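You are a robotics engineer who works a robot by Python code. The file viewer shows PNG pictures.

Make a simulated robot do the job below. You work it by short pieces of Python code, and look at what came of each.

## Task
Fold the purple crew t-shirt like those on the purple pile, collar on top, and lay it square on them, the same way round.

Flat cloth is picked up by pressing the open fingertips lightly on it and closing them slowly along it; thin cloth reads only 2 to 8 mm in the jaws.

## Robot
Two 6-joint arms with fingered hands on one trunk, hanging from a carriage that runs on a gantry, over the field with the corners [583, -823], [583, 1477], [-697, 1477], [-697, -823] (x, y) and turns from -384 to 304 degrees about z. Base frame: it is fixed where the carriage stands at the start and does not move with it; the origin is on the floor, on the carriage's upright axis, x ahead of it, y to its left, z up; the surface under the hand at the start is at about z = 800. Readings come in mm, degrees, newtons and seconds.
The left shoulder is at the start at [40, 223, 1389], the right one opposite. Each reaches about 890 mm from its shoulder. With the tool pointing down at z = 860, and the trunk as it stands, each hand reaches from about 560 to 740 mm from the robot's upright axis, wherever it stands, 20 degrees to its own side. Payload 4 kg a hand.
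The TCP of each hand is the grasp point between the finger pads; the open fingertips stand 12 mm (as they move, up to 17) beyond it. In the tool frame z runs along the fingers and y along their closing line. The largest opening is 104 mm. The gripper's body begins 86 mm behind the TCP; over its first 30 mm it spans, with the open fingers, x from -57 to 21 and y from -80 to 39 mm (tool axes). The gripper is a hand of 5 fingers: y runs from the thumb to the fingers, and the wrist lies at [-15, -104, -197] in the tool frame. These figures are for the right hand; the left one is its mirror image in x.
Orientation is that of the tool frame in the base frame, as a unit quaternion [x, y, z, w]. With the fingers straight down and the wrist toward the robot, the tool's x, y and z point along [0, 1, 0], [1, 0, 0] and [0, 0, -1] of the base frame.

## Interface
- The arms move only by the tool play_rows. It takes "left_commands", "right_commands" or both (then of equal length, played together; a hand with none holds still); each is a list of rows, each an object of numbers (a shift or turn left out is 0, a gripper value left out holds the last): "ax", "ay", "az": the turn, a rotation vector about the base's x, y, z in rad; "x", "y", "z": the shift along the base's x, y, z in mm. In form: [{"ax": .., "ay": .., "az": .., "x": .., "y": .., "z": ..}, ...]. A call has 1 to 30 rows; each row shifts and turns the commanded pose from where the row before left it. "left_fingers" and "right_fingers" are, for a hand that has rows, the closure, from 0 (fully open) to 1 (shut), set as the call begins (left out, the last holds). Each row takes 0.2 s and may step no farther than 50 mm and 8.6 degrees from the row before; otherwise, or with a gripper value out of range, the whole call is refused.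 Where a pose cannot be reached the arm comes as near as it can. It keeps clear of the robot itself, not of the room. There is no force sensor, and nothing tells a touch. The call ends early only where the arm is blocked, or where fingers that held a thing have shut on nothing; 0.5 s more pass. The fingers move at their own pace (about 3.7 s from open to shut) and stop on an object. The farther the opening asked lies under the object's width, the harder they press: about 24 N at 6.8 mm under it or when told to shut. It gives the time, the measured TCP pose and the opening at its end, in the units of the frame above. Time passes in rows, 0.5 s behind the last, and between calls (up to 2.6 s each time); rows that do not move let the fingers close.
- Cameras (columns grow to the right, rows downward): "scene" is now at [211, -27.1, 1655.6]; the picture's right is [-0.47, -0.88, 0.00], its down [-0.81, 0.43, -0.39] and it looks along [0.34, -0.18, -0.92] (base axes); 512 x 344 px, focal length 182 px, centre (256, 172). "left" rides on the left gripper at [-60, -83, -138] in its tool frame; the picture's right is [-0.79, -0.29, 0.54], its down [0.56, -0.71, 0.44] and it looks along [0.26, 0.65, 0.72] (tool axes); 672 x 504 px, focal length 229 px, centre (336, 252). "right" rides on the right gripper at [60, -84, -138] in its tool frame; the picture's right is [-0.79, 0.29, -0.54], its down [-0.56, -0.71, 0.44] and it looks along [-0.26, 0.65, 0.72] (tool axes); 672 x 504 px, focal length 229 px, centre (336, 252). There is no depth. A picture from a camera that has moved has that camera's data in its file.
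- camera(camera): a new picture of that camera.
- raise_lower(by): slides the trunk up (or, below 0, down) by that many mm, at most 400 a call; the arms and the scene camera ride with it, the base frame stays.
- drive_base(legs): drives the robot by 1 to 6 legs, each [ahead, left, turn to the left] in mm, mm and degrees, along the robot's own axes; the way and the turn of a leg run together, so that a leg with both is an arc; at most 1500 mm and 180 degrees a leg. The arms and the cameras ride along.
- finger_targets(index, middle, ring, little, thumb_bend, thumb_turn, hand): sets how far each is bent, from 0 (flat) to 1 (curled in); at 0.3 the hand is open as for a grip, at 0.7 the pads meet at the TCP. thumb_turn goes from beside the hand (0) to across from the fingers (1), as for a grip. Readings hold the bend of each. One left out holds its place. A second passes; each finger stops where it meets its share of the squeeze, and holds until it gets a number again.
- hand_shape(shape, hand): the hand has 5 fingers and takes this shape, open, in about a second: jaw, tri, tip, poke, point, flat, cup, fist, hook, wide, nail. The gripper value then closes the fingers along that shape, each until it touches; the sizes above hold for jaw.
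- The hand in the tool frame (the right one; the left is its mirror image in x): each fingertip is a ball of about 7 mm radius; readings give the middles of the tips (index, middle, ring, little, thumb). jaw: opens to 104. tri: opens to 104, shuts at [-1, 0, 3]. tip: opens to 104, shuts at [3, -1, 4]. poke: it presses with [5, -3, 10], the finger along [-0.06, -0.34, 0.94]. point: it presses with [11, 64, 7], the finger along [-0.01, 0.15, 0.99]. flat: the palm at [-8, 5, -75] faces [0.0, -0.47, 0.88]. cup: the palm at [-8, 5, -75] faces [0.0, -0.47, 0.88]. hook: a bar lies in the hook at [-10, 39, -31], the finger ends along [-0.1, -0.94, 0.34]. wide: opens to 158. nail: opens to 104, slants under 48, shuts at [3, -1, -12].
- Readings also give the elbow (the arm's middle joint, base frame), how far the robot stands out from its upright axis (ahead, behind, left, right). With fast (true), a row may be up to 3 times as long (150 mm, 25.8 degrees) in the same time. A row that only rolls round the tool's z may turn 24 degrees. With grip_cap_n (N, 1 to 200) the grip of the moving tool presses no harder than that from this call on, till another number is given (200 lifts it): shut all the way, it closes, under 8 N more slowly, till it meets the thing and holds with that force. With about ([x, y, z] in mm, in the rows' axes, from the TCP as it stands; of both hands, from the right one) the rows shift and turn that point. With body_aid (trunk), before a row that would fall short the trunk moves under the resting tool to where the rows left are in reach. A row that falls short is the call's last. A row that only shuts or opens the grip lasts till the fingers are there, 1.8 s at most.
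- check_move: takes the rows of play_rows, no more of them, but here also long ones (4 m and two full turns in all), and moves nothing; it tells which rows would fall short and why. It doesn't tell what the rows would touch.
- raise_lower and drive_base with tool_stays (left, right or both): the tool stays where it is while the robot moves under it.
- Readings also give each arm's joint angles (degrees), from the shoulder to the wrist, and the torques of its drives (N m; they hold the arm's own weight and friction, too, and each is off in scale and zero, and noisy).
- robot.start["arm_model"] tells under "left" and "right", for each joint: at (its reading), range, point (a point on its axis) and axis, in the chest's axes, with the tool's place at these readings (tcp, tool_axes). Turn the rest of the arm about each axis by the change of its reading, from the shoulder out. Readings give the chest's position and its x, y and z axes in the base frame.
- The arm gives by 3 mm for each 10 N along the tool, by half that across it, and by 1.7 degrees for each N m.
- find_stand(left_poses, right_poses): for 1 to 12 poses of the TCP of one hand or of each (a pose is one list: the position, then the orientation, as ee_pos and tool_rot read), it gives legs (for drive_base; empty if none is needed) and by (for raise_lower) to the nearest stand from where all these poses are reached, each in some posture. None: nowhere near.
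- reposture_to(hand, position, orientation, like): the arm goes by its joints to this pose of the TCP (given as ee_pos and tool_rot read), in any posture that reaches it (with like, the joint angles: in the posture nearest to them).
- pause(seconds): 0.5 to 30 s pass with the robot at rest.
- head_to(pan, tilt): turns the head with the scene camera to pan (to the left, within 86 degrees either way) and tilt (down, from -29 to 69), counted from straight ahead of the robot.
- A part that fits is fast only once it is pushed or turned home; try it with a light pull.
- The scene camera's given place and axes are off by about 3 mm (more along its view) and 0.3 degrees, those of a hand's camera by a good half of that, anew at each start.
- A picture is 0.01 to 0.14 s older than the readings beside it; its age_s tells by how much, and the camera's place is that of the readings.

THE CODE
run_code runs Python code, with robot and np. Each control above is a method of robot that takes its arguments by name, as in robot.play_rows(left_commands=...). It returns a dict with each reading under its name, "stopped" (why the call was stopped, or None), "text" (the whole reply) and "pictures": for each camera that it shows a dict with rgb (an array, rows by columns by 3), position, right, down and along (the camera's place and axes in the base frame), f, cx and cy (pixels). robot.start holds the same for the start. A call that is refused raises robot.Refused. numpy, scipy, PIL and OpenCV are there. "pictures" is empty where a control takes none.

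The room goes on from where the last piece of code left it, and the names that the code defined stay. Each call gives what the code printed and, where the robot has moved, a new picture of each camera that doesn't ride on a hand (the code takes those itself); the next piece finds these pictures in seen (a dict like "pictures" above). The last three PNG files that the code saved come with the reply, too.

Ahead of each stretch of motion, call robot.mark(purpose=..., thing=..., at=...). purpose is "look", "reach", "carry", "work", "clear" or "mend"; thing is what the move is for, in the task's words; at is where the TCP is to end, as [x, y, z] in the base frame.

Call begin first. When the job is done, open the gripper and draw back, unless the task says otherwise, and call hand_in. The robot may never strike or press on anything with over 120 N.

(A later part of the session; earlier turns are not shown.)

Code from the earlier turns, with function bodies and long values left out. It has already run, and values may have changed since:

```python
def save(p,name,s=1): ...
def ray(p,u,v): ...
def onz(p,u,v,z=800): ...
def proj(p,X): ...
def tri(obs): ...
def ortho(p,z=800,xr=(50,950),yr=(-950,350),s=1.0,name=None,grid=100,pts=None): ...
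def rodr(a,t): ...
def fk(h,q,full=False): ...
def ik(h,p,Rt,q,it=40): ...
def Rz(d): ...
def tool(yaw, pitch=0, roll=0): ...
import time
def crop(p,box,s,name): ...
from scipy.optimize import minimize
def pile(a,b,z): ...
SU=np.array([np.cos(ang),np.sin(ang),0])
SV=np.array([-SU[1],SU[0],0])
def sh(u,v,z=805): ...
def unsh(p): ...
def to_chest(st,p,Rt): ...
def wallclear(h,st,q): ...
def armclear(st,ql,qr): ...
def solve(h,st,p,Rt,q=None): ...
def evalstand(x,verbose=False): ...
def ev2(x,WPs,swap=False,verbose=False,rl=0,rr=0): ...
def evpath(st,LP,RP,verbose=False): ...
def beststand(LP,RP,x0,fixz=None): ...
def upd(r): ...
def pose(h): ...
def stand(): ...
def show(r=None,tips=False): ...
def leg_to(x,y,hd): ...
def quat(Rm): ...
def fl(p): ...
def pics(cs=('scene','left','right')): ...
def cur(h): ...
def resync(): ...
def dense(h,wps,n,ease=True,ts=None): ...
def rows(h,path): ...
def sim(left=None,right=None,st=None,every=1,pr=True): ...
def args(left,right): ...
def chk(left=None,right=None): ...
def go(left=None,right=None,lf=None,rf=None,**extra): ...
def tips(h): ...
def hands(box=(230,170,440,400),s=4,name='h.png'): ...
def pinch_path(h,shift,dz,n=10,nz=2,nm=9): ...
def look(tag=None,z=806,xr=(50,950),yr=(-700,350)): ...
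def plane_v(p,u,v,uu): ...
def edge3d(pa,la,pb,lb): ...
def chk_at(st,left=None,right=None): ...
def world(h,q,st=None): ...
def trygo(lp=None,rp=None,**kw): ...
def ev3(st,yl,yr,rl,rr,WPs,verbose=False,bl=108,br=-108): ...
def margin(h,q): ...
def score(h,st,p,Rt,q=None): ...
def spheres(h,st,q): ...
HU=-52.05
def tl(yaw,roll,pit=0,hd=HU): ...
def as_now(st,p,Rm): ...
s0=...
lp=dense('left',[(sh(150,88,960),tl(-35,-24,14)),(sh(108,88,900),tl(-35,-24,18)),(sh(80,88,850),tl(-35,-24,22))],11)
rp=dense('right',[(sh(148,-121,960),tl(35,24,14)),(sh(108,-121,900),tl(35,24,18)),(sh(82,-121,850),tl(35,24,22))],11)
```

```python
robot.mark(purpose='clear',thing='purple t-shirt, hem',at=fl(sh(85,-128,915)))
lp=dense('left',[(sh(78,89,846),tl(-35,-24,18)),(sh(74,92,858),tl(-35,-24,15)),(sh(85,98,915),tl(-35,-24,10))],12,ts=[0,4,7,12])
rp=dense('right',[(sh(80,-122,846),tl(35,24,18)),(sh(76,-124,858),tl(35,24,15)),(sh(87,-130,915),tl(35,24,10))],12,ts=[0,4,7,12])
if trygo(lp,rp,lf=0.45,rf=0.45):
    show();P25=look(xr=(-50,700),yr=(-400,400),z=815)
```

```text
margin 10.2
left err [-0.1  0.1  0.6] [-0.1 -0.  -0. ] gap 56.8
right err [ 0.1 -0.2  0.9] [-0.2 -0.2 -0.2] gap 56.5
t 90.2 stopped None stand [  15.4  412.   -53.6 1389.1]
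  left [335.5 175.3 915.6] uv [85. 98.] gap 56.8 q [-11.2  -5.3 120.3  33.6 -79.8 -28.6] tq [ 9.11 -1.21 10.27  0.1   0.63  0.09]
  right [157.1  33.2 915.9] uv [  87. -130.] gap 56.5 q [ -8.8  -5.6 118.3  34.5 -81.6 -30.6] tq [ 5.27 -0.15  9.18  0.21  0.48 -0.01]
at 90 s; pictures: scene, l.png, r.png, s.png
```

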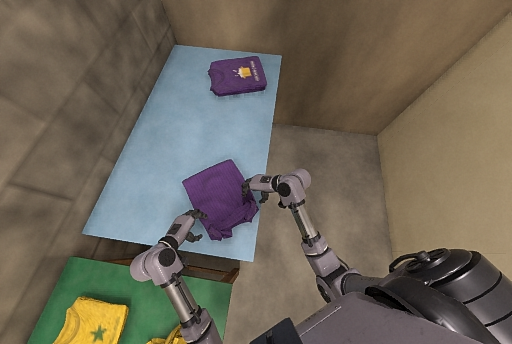

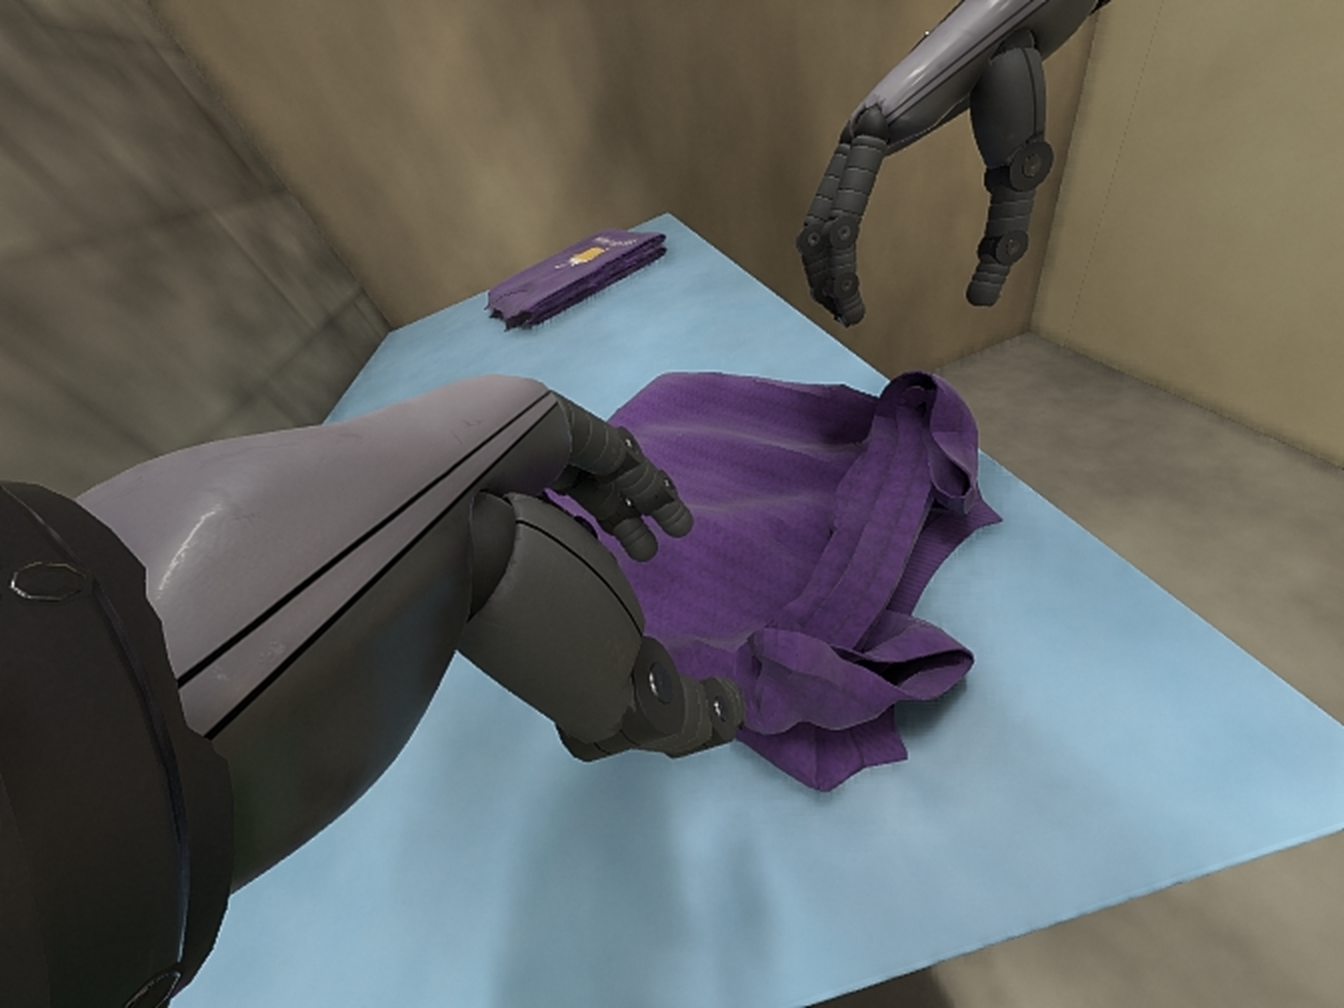

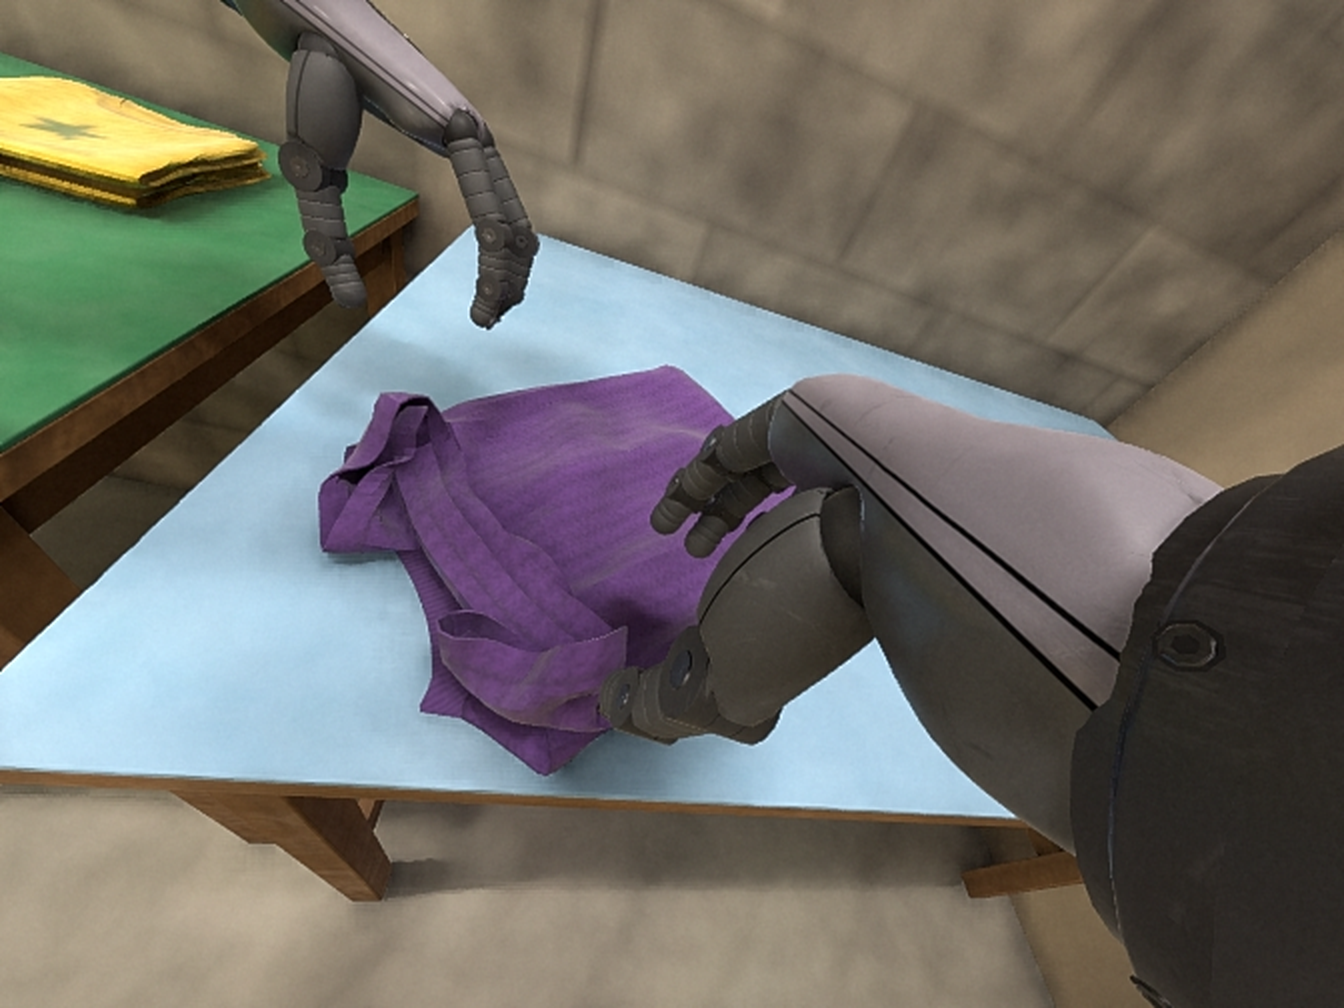

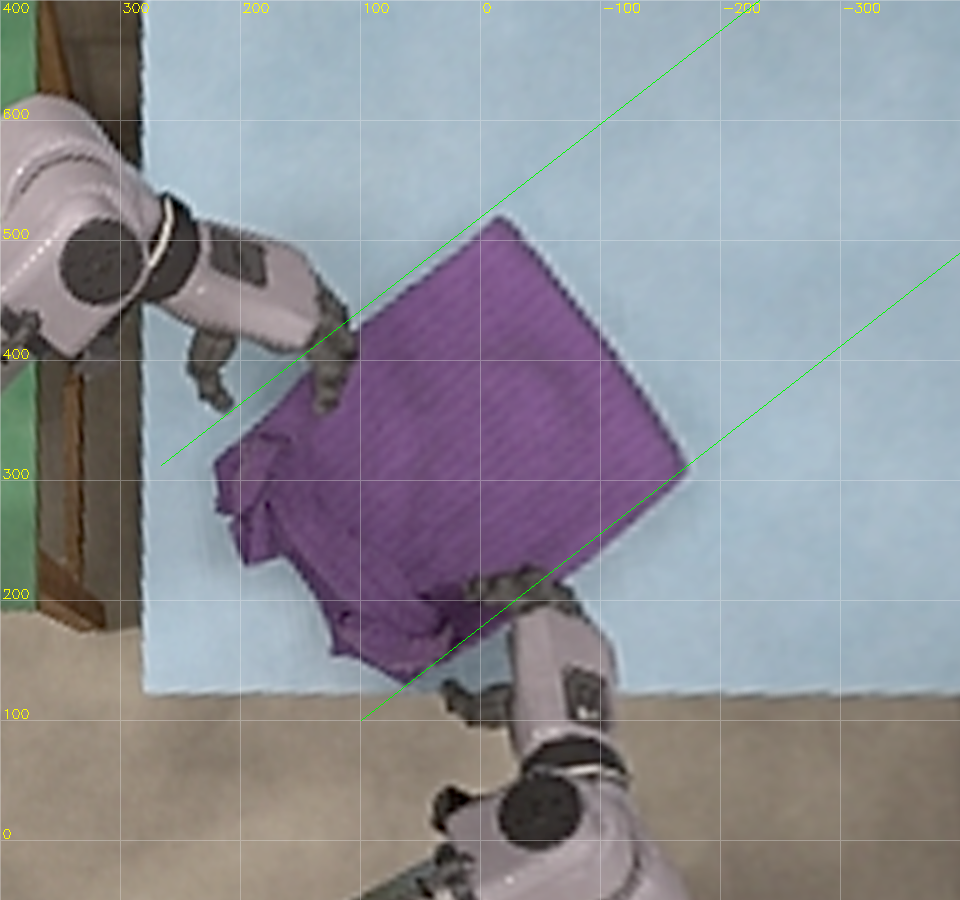

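```python
S25,L25,R25=P25['scene'],P25['left'],P25['right']
X,e=tri([(R25,668/2,367/2),(S25,182.5,181.5)]);print('far',unsh(X).round(0),X[2].round(0),e)
X,e=tri([(L25,662/2,375/2),(S25,231.5,159.5)]);print('near',unsh(X).round(0),X[2].round(0),e)
def wallclear(h,st,q):
    c,r=spheres(h,st,q);return min((895-c[:,0]-r).min(),(c[:,1]+1068-r).min())
s0=stand();print(s0)
for yl,yr in ((-35,35),(-45,15),(-50,10),(-55,0)):
  RLp=tool(HU+yl,-7,-4);RRp=tool(HU+yr,-7,4)
  LP=[(sh(325,88,880),RLp),(sh(325,88,816),RLp),(sh(303,82,816),RLp)]
  RP=[(sh(318,-116,880),RRp),(sh(318,-116,816),RRp),(sh(296,-114,816),RRp)]
  print(yl,yr)
  off=-(yl+yr)*0.6
  c=sh(320-630*np.cos(np.radians(off)),-15+630*np.sin(np.radians(off)))
  s_=beststand(LP,RP,[c[0],c[1],HU-off,1389],1389);print(unsh([s_[0],s_[1],0]))
```

```text
far [339. 123.] 831.0 [array([1.9, 0.1]), array([-0.2,  0.8])]
near [ 332. -137.] 832.0 [array([ 0.3, -0. ]), array([-0.1, -0.1])]
[15.4, 412.0, np.float64(-53.5518001108855), 1389.1]
-35 35
stand [  14.  420.  -53. 1389.] score 11.2
    [12.6 11.7 60.2 60.9 39.9] [ 37. -11.  53.   9. -65. -29.] [ 37. -12.  53.   9. -66. -32.] 339 519
    [11.2 11.2 43.9 44.7 39.9] [ 43. -10.  30.  13. -49. -33.] [ 43. -10.  30.  13. -50. -36.] 339 519
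    [11.2 11.2 49.7 50.8 37.2] [ 35. -11.  44.  10. -55. -32.] [ 35. -11.  44.  11. -56. -34.] 358 531
[-305.57346505   -4.76393809]
-45 15
stand [ 204.  498.  -73. 1389.] score -6.1
    [-4.1 14.1 64.5 57.3 42.1] [ 23. -15.  73.  -0. -70. -20.] [ 40. -12.  46.   9. -62. -30.] 325 531
    [ 0.3 -5.3 52.3 36.8 42.7] [ 25. -13.  59.   2. -57. -21.] [ 51. -11.  15.  15. -42. -36.] 326 535
    [-6.1 13.9 53.5 46.7 39.5] [ 21. -15.  64.  -0. -59. -21.] [ 40. -11.  36.  12. -52. -34.] 344 543
[-250.20182349  192.62482377]
-50 10
stand [ 208.  536.  -66. 1389.] score -5.1
    [-3.6 18.2 56.5 54.9 42.1] [ 37. -20.  49.   1. -62. -26.] [ 42.  -5.  44.  12. -60. -24.] 319 534
    [ 7.1 -5.1 37.8 42.1 42.1] [ 45. -17.  22.   5. -43. -28.] [ 43.  -4.  31.  14. -47. -27.] 319 542
    [-3.  12.8 43.9 44.  39.4] [ 37. -19.  36.   1. -49. -26.] [ 41.  -4.  34.  15. -49. -28.] 337 546
[-278.21761112  219.09290133]
-55 0
stand [ 274.  565.  -71. 1389.] score -9.1
    [-5.7 14.2 54.  50.  41.1] [ 39. -21.  44.  -1. -59. -25.] [ 46.  -3.  36.  11. -55. -20.] 313 541
    [-4.8 -9.1 33.7 43.9 40.4] [ 48. -19.  15.   4. -39. -25.] [ 41.  -3.  37.  10. -49. -19.] 312 556
    [-3.2  3.  39.3 33.3 38.4] [ 41. -21.  28.  -0. -44. -24.] [ 51.  -2.  14.  16. -38. -26.] 326 553
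[-260.14279461  288.53991805]
at 90 s; pictures: none, as the robot has not moved
```

```python
PC=np.array([392,-755,0.])
def pl(yaw,roll,pit): return tl(yaw,roll,pit,hd=21.5)
def ev4(st,W,verbose=False):
    sc=[];ql=qr=None
    for (a,z,Rl,Rr) in W:
        sl,ql=score('left',st,pile(a,100,z),Rl,ql)
        sr,qr=score('right',st,pile(a,-100,z),Rr,qr)
        row=[sl,sr,wallclear('right',st,qr)/3.5,armclear(st,ql,qr)/3,-ql[4]-3,-qr[4]-3]
        sc+=row
        if verbose: print('   ',np.round(row,1),ql.round(0),qr.round(0))
    sc+=[(st[1]+823)/2,(1540-st[3])/2]
    if verbose: print('   ',np.round(st))
    return min(sc)
def best4(W,starts):
    mk=lambda x:[x[0]*100,x[1]*100,x[2]*20,1389+x[3]*100]
    res=[]
    for x0 in starts:
        x0=np.array(x0,float)
        res.append(minimize(lambda x:-ev4(mk(x),W),x0,method='Nelder-Mead',options=dict(maxfev=250,initial_simplex=np.vstack([x0,x0+0.3*np.eye(4)]))))
    b=min(res,key=lambda r:r.fun);print('score',round(-b.fun,1));ev4(mk(b.x),W,True);return mk(b.x)
t0=time.time()
for yl,yr,rl,rr in [(-35,15,-22,0),(-35,25,-22,-5),(-35,5,-22,0)]:
    print(yl,yr,rl,rr)
    best4([(-125,865,pl(yl,rl,15),pl(yr,rr,15)),(-170,860,pl(yl,rl,0),pl(yr,rr,0))],[[-4.3,-7.2,-0.2,-1.5],[-3.5,-7,-0.3,0]])
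    best4([(-125,865,pl(yl,rl,10),pl(yr,rr,10)),(20,1020,pl(yl,rl,20),pl(yr,rr,20)),(160,1160,pl(yl,rl,35),pl(yr,rr,35))],[[-3,-7.2,-0.1,-1.0],[-2.5,-7,-0.3,0]])
print(time.time()-t0)
```

```text
-35 15 -22 0
score 7.6
    [25.7 12.1  7.6 48.5 84.9 58.9] [ 42.  -7.  96.   6. -88.   5.] [ 74. -16.  32.  22. -62. -39.]
    [14.1 10.   7.7 48.5 97.9 71.8] [  43.   -7.   97.   12. -101.   15.] [ 78. -16.  28.  17. -75. -33.]
    [-453. -743.  -12. 1064.]
score -0.9
    [-0.9  2.3 -0.9 48.5 32.3 35.6] [ -2. -11.  78.  21. -35. -23.] [ 16. -10.  58.  28. -39. -58.]
    [ 9.5 -0.9 -0.9 48.5 46.2 38.7] [ 11.  -6.  89.  16. -49. -16.] [ 31. -16.  57.  22. -42. -50.]
    [29.5  4.7 -0.9 48.4 44.9 18.9] [ 29.   0.  82.  19. -48. -19.] [ 64. -16.  17.  51. -22. -72.]
    [-223. -774.   -4. 1510.]
-35 25 -22 -5
score 7.6
    [ 7.6  7.6  7.6 45.2 57.7 41.9] [ 21.  -9.  88.   6. -61.  -1.] [ 60. -13.  23.  32. -45. -67.]
    [ 7.6 10.7  7.9 45.2 71.5 57.3] [ 22.  -9.  90.  11. -75.   6.] [ 58. -14.  29.  18. -60. -54.]
    [-417. -738.  -11. 1273.]
score -0.0
    [-0.   4.8 -0.  45.2 27.7 33.6] [ -2. -11.  73.  24. -31. -27.] [ 17.  -9.  52.  35. -37. -76.]
    [ 9.1 -0.  -0.  45.2 42.2 37.8] [  9.  -6.  86.  17. -45. -18.] [ 30. -15.  55.  27. -41. -66.]
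    [27.1  5.2 -0.  45.1 42.  20.8] [ 26.  -0.  81.  19. -45. -20.] [ 61. -15.  18.  57. -24. -89.]
    [-212. -771.   -4. 1537.]
-35 5 -22 0
score 9.5
    [ 9.6  9.5  9.5 45.9 55.7 35.1] [ 19.  -7.  89.   7. -59.  -0.] [ 55. -16.  27.  21. -38. -42.]
    [ 9.6  9.5  9.5 45.9 69.5 51.7] [ 19.  -7.  91.  12. -73.   7.] [ 54. -17.  33.   8. -55. -31.]
    [-412. -736.  -13. 1289.]
score -1.9
    [-1.9  2.5  1.5 45.9 28.4 25.7] [  0. -12.  71.  23. -31. -26.] [ 16. -10.  52.  24. -29. -48.]
    [ 7.  -1.9  1.5 45.9 42.5 30.1] [ 11.  -8.  84.  17. -45. -18.] [ 30. -16.  54.  16. -33. -39.]
    [26.2  4.   1.5 45.8 41.5 11.1] [ 29.  -2.  78.  19. -44. -21.] [ 62. -16.  16.  51. -14. -64.]
    [-225. -766.   -3. 1531.]
22.699213981628418
at 90 s; pictures: none, as the robot has not moved
```

```python
RL=tool(HU-34,-7,-5);RR=tool(HU+30,-7,5)
robot.mark(purpose='reach',thing='folded purple t-shirt, both ends of its fold',at=fl(sh(327,-108,817)))
lp=dense('left',[(sh(220,94,915),tl(-35,-17,3)),(sh(335,86,858),RL)],11)
rp=dense('right',[(sh(218,-124,915),tl(33,17,3)),(sh(329,-110,858),RR)],11)
sim(lp,rp,every=2)
sim([(sh(333,86,817),RL)],[(sh(327,-109,817),RR)])
if trygo(lp,rp):
    show();P26=look(xr=(-50,700),yr=(-400,400),z=815)
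```

```text
0  l m 10.8 dq  3 w 426 [ -9.  -6. 118.  33. -80. -28.] r m  9.9 dq  3 w 680 [ -6.  -6. 116.  33. -82. -30.] arms 181
2  l m  9.5 dq  5 w 400 [ -0.  -6. 110.  30. -81. -27.] r m  7.3 dq  5 w 649 [  2.  -7. 108.  30. -83. -29.] arms 176
4  l m  8.5 dq  7 w 369 [ 11.  -7.  98.  26. -81. -27.] r m  5.0 dq  6 w 609 [ 12.  -9.  96.  25. -81. -28.] arms 166
6  l m  7.4 dq  9 w 349 [ 21.  -9.  82.  19. -77. -28.] r m  3.1 dq  9 w 565 [ 22. -11.  80.  17. -76. -28.] arms 148
8  l m 11.2 dq 10 w 338 [ 31. -10.  63.  13. -69. -29.] r m  6.3 dq 10 w 531 [ 31. -12.  61.  11. -67. -27.] arms 129
10  l m 16.5 dq  7 w 333 [ 38. -10.  46.  11. -60. -29.] r m 11.2 dq  7 w 511 [ 38. -13.  45.   7. -59. -26.] arms 118
0  l m 11.6 dq 89 w 334 [ 42.  -9.  31.  14. -50. -32.] r m 10.6 dq 89 w 511 [ 43. -12.  29.  10. -47. -29.] arms 117
margin 3.1
left err [-0.2 -0.9  0.5] [ 0.1  0.1 -0.1] gap 56.8
right err [ 0.9 -1.   1.4] [-0.1 -0.1  0.1] gap 56.5
t 93.5 stopped None stand [  15.4  411.9  -53.6 1389.1]
  left [479.6 -30.2 858.5] uv [336.  85.] gap 56.8 q [ 38.3 -10.1  46.1  10.8 -60.4 -29.5] tq [28.07 -4.03 10.04 -0.43  0.5   0.1 ]
  right [ 322.5 -146.1  859.4] uv [ 330. -110.] gap 56.5 q [ 38.4 -12.7  45.1   7.4 -58.6 -26.4] tq [16.74 -2.95  8.89 -0.49  0.5  -0.04]
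at 93 s; pictures: scene, l.png, r.png, s.png
```

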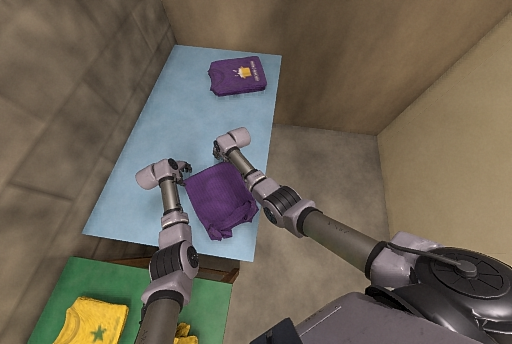

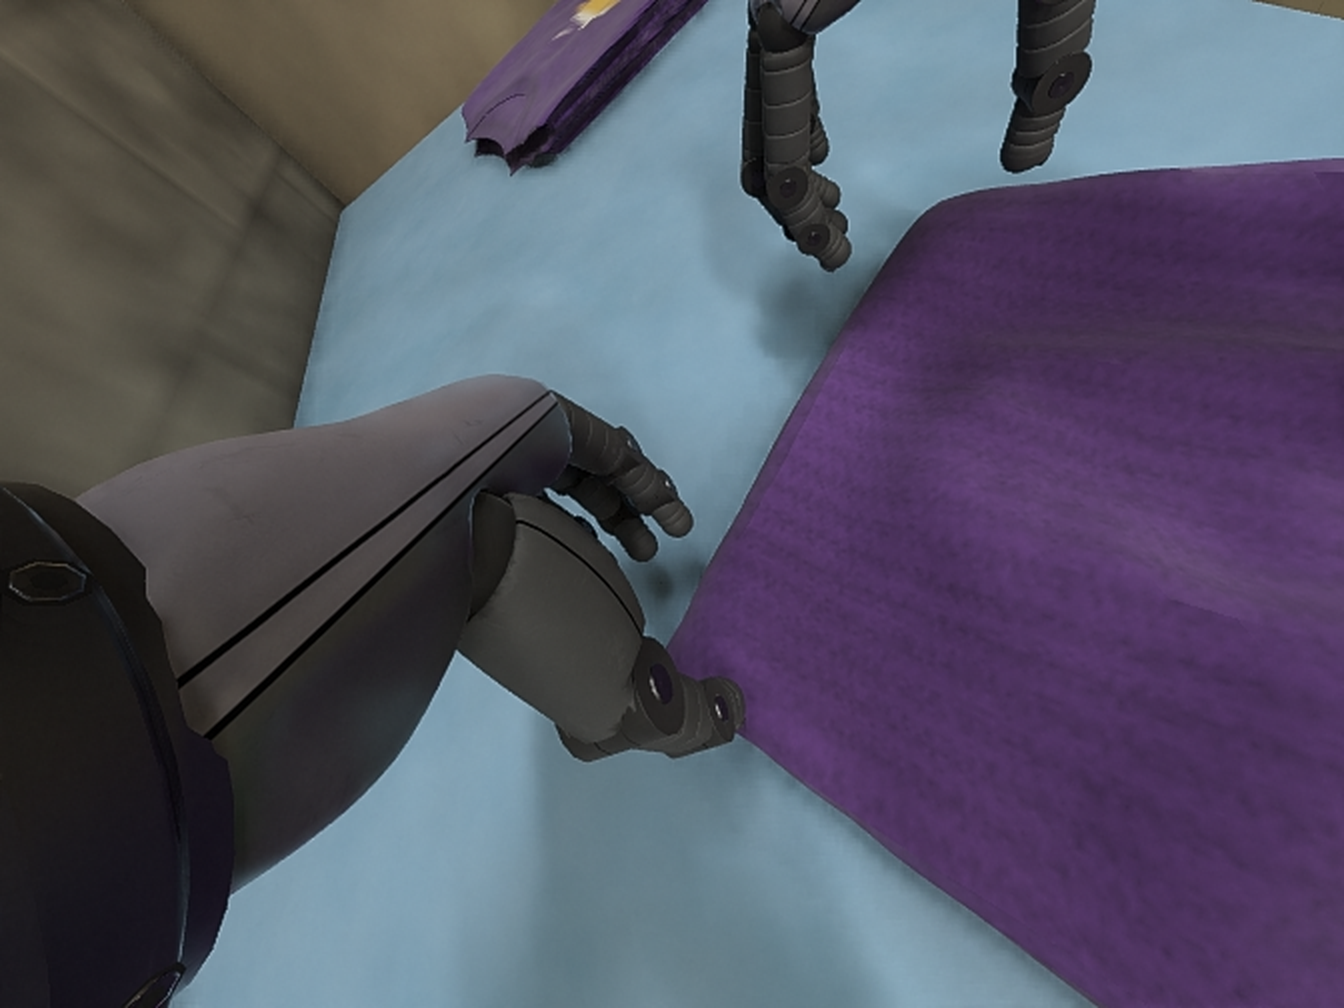

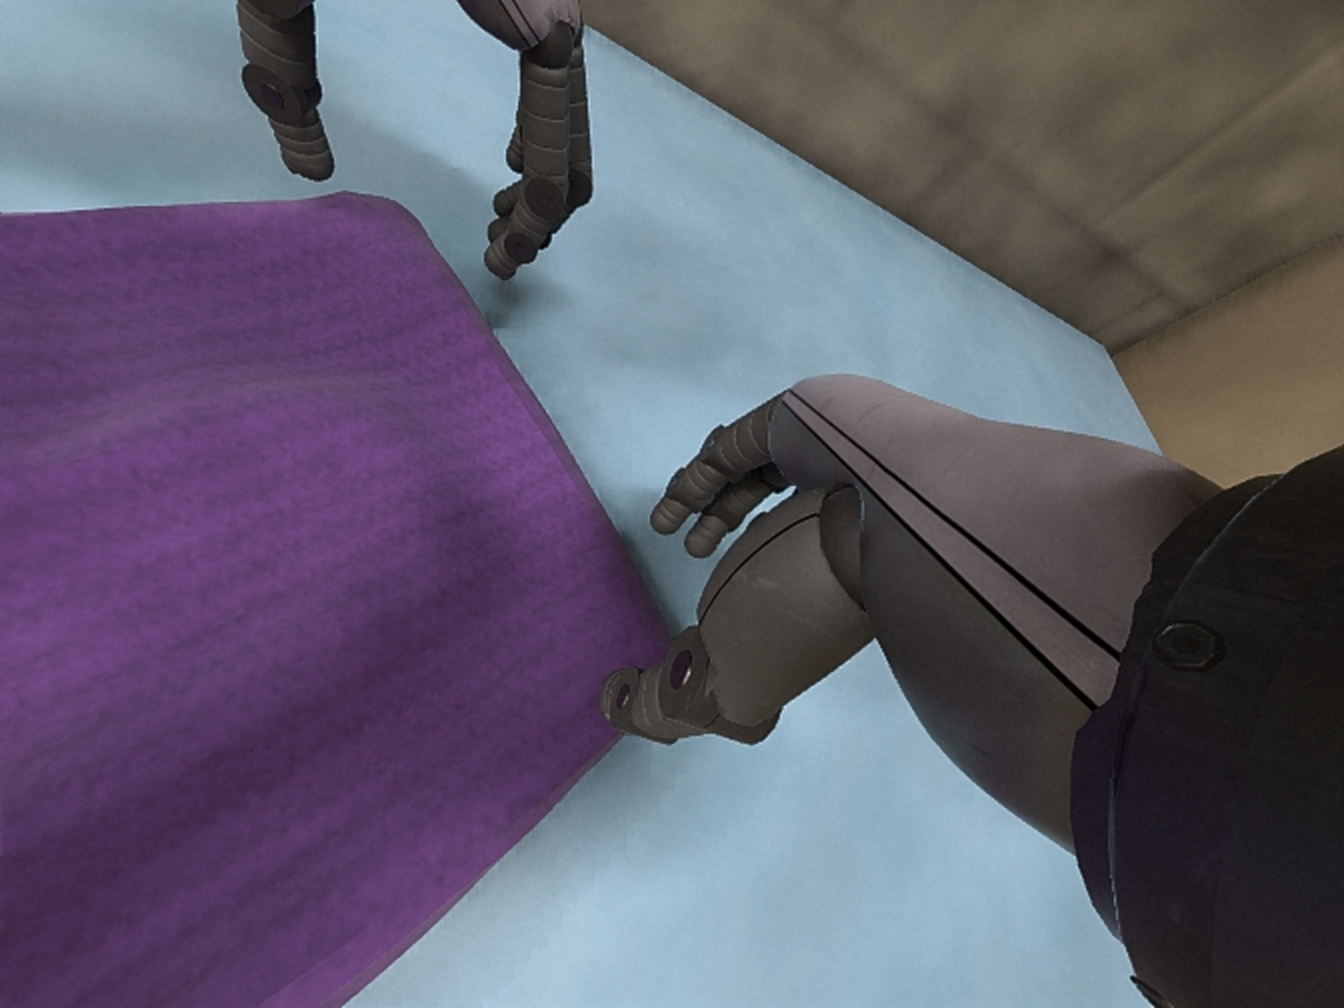

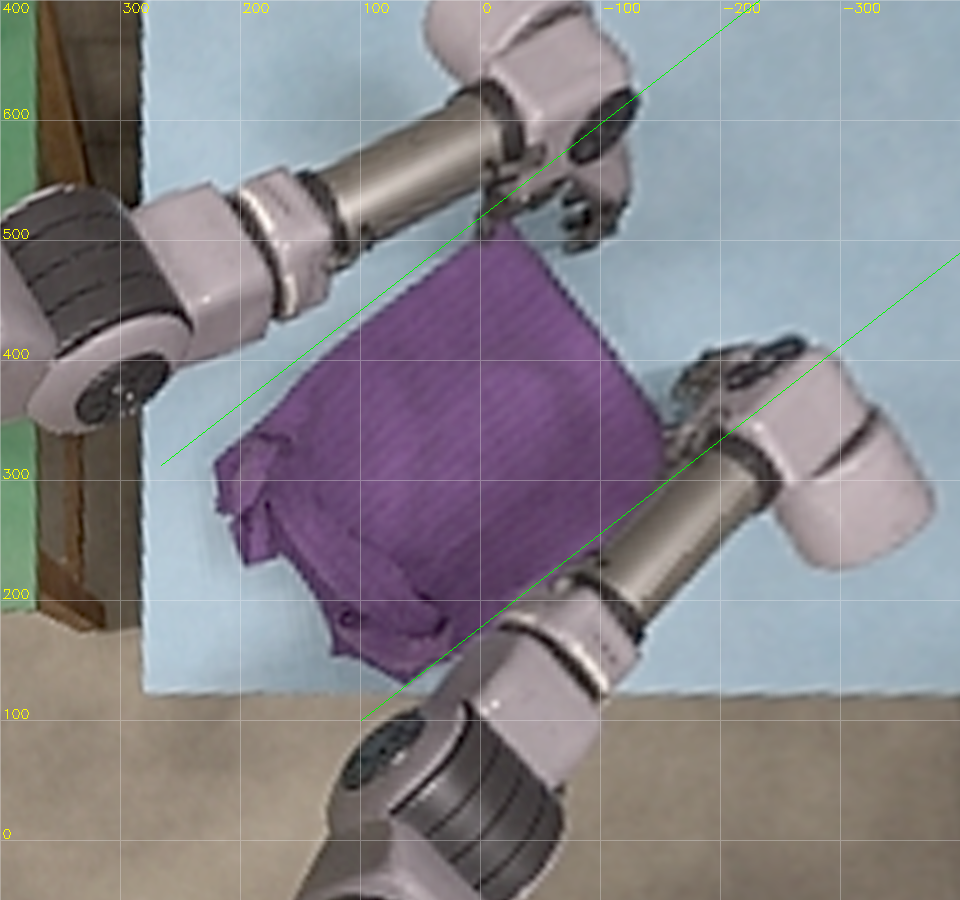

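```python
L26,R26=P26['left'],P26['right']
for z in (815,822):
    print(z,'L fold',[unsh(onz(L26,u/2,v/2,z)).round(0) for u,v in [(670,642),(700,585),(760,470),(840,335),(920,215)]],'side',[unsh(onz(L26,u/2,v/2,z)).round(0) for u,v in [(745,738),(900,858),(1090,1003)]])
    print(z,'R fold',[unsh(onz(R26,u/2,v/2,z)).round(0) for u,v in [(672,635),(630,555),(560,435),(490,325),(415,218)]],'side',[unsh(onz(R26,u/2,v/2,z)).round(0) for u,v in [(622,738),(500,860),(345,1003)]])
for h in ('left','right'): print([(*[float(a) for a in unsh(t).round(0)],float(t[2].round(1))) for t in tips(h)])
```

```text
815 L fold [array([353., 106.]), array([354.,  76.]), array([355.,  13.]), array([353., -71.]), array([ 346., -152.])] side [array([304., 120.]), array([244., 121.]), array([196., 122.])]
815 R fold [array([ 349., -129.]), array([353., -86.]), array([356., -17.]), array([356.,  53.]), array([353., 127.])] side [array([ 305., -149.]), array([ 250., -152.]), array([ 203., -152.])]
822 L fold [array([350., 105.]), array([350.,  76.]), array([352.,  15.]), array([349., -65.]), array([ 342., -144.])] side [array([302., 119.]), array([245., 120.]), array([198., 120.])]
822 R fold [array([ 345., -128.]), array([349., -87.]), array([352., -20.]), array([353.,  48.]), array([350., 119.])] side [array([ 303., -147.]), array([ 250., -150.]), array([ 205., -150.])]
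[(360.0, 58.0, 851.0), (370.0, 73.0, 849.0), (381.0, 90.0, 851.3), (395.0, 108.0, 861.4), (305.0, 106.0, 859.9)]
[(355.0, -85.0, 851.6), (365.0, -101.0, 849.9), (376.0, -116.0, 852.3), (389.0, -137.0, 862.2), (299.0, -128.0, 861.4)]
at 93 s; pictures: none, as the robot has not moved
```

```python
lp=dense('left',[(sh(335,84,817.5),RL)],5)
rp=dense('right',[(sh(332,-113,817),RR)],5)
if trygo(lp,rp):
    show()
    for h in ('left','right'): print([(*[float(a) for a in unsh(t).round(0)],float(t[2].round(1))) for t in tips(h)])
    P27=pics(('left','right'));save(P27['left'],'l.png',2);save(P27['right'],'r.png',2)
```

```text
margin 8.1
left err [ 0.1 -0.6  0.5] [ 0.1  0.1 -0.1] gap 57.1
right err [ 1.2 -0.8  1.3] [0. 0. 0.] gap 56.8
t 94.9 stopped None stand [  15.4  412.   -53.6 1389.1]
  left [478.4 -31.1 818. ] uv [336.  84.] gap 57.1 q [ 43.7  -9.4  28.8  13.8 -48.6 -32.6] tq [26.84 -4.01  9.32 -0.46  0.27  0.14]
  right [ 322.3 -150.1  818.3] uv [ 333. -113.] gap 56.8 q [ 46.  -11.3  23.6  11.6 -44.9 -29.6] tq [17.52 -2.04  8.36 -0.6   0.49 -0.04]
[(360.0, 56.0, 810.5), (370.0, 71.0, 808.5), (380.0, 88.0, 810.8), (395.0, 106.0, 820.9), (305.0, 104.0, 819.4)]
[(358.0, -88.0, 810.5), (368.0, -103.0, 808.7), (379.0, -119.0, 811.1), (392.0, -139.0, 821.0), (301.0, -131.0, 819.8)]
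at 95 s; pictures: scene, l.png, r.png
```

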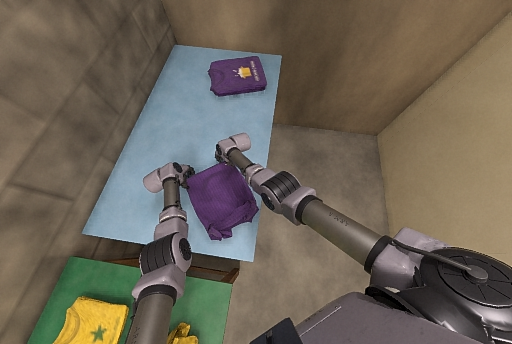

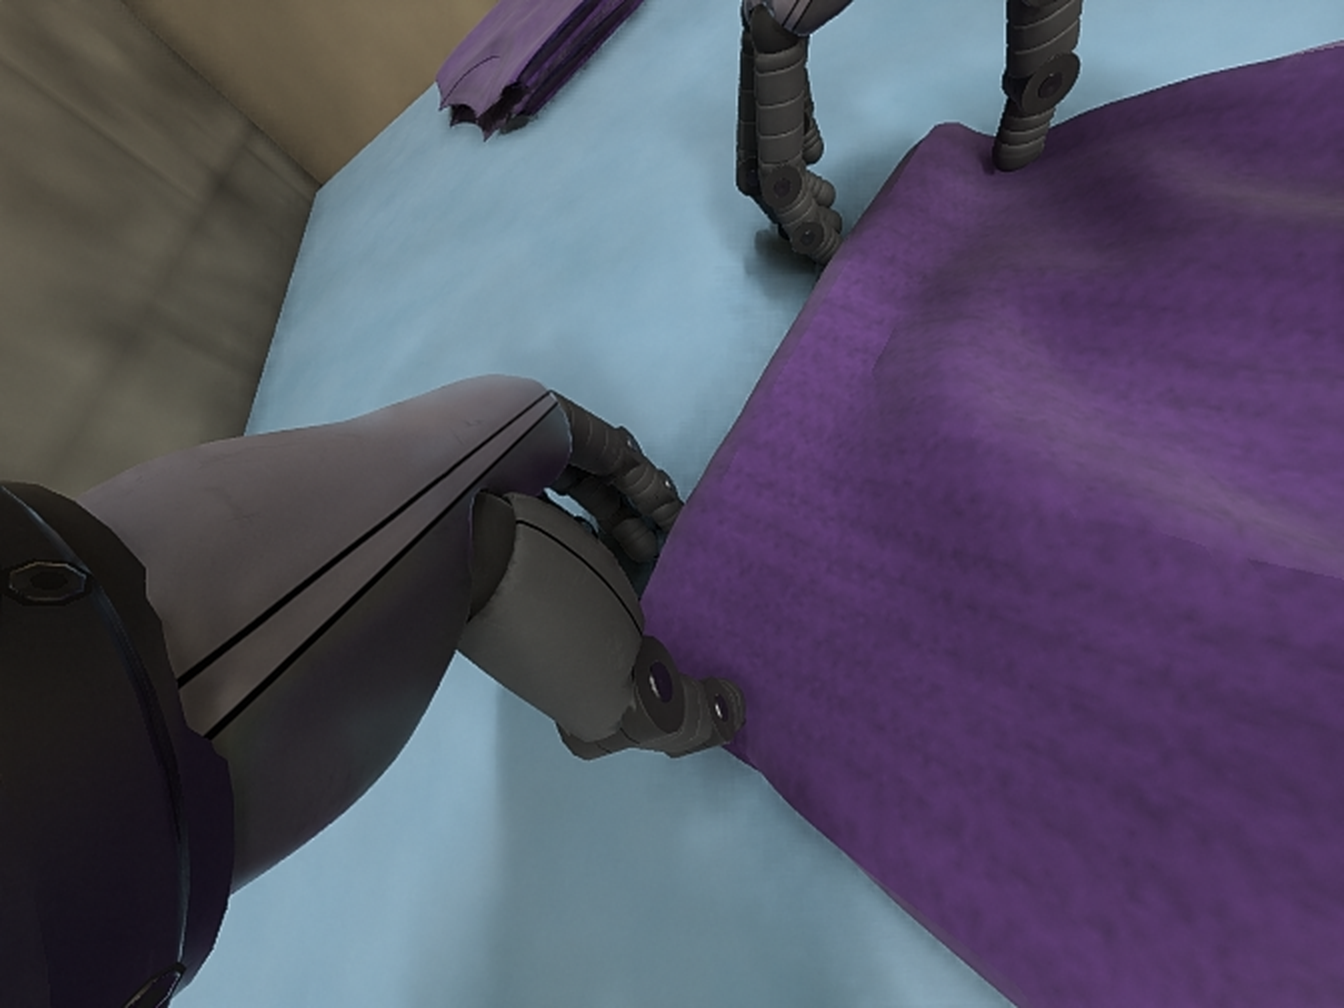

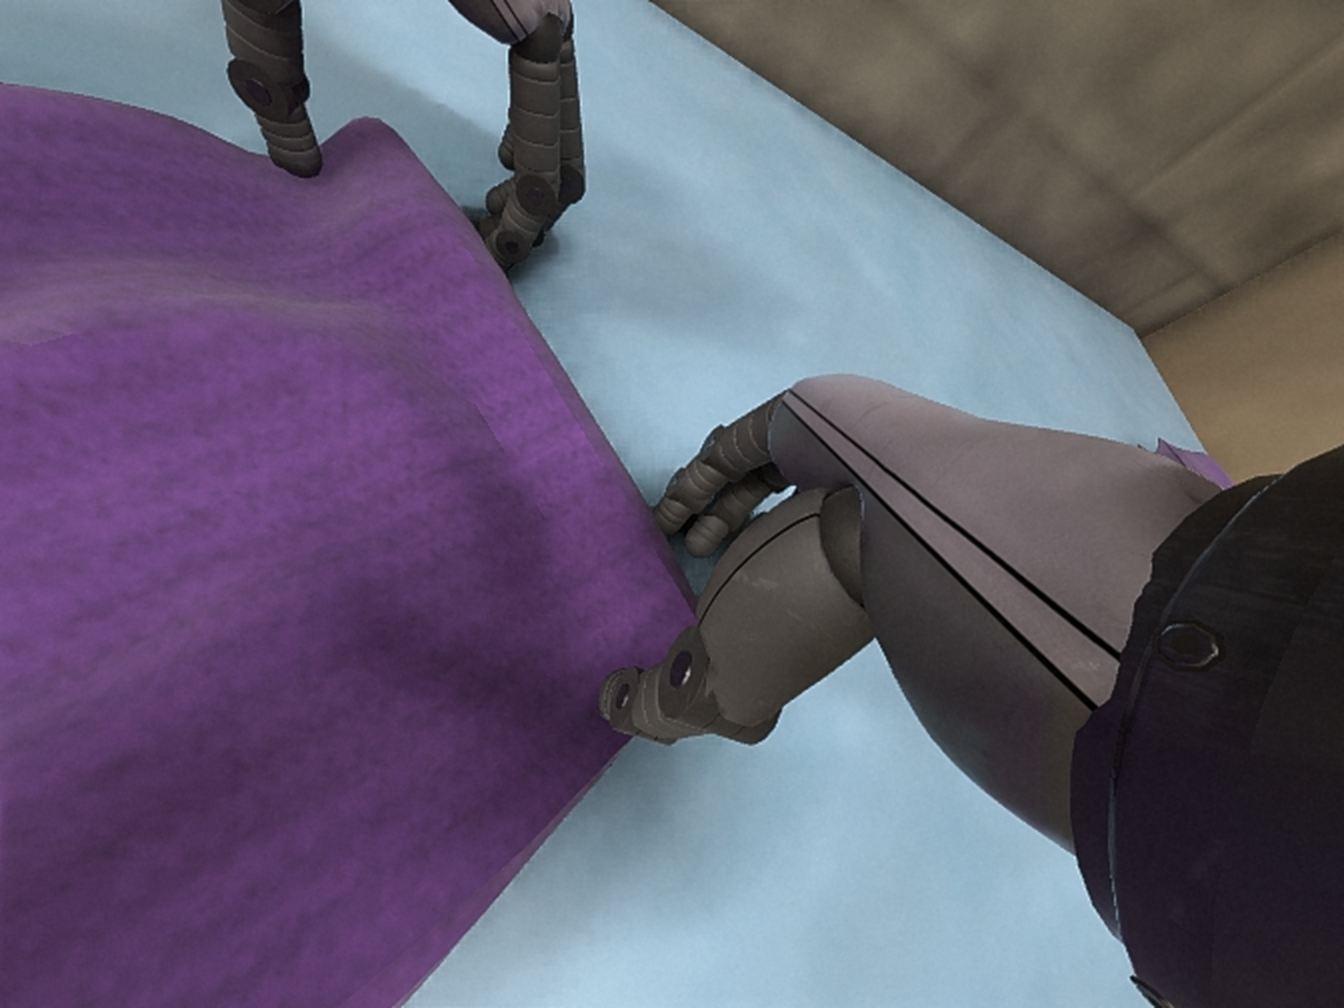

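```python
lp=pinch_path('left',-20*SU+4*SV,-2.0,n=12,nm=9,nz=5);rp=pinch_path('right',-21*SU-4*SV,-2.0,n=12,nm=9,nz=5)
if trygo(lp,rp,lf=1,rf=1):
    show(tips=True)
    P28=pics(('left','right'));save(P28['left'],'l.png',2);save(P28['right'],'r.png',2)
```

```text
margin 9.4
left err [-0.3 -2.3  1.9] [ 0.1  0.1 -0.1] gap 0.0
right err [ 2.5 -0.5  3.2] [-0.  -0.2 -0. ] gap 0.0
t 98.1 stopped None stand [  15.6  411.8  -53.6 1389.1]
  left [468.8 -14.6 817.4] uv [317.  86.] gap 0.0 q [ 36.1  -9.8  42.4  11.9 -54.7 -31.4] tq [23.23 -1.94  8.55 -0.82  0.21 -0.07]
     [[-6.6, 3.0, 4.8], [10.6, 3.1, 4.2], [26.3, 1.9, 1.7], [42.9, 0.8, -13.2], [-1.9, -15.2, 3.6]] [0.7, 0.71, 0.71, 0.72, 0.63, 1.0]
  right [ 307.5 -135.7  818.2] uv [ 313. -115.] gap 0.0 q [ 36.5 -11.8  40.9   9.1 -52.8 -28.5] tq [14.93 -0.78  7.31 -0.95  0.31 -0.2 ]
     [[5.9, 5.0, 5.1], [-9.6, 5.4, 5.0], [-26.4, 1.6, 1.6], [-42.9, 0.6, -12.0], [-0.9, -14.4, 2.5]] [0.68, 0.7, 0.71, 0.72, 0.66, 1.0]
at 98 s; pictures: scene, l.png, r.png
```

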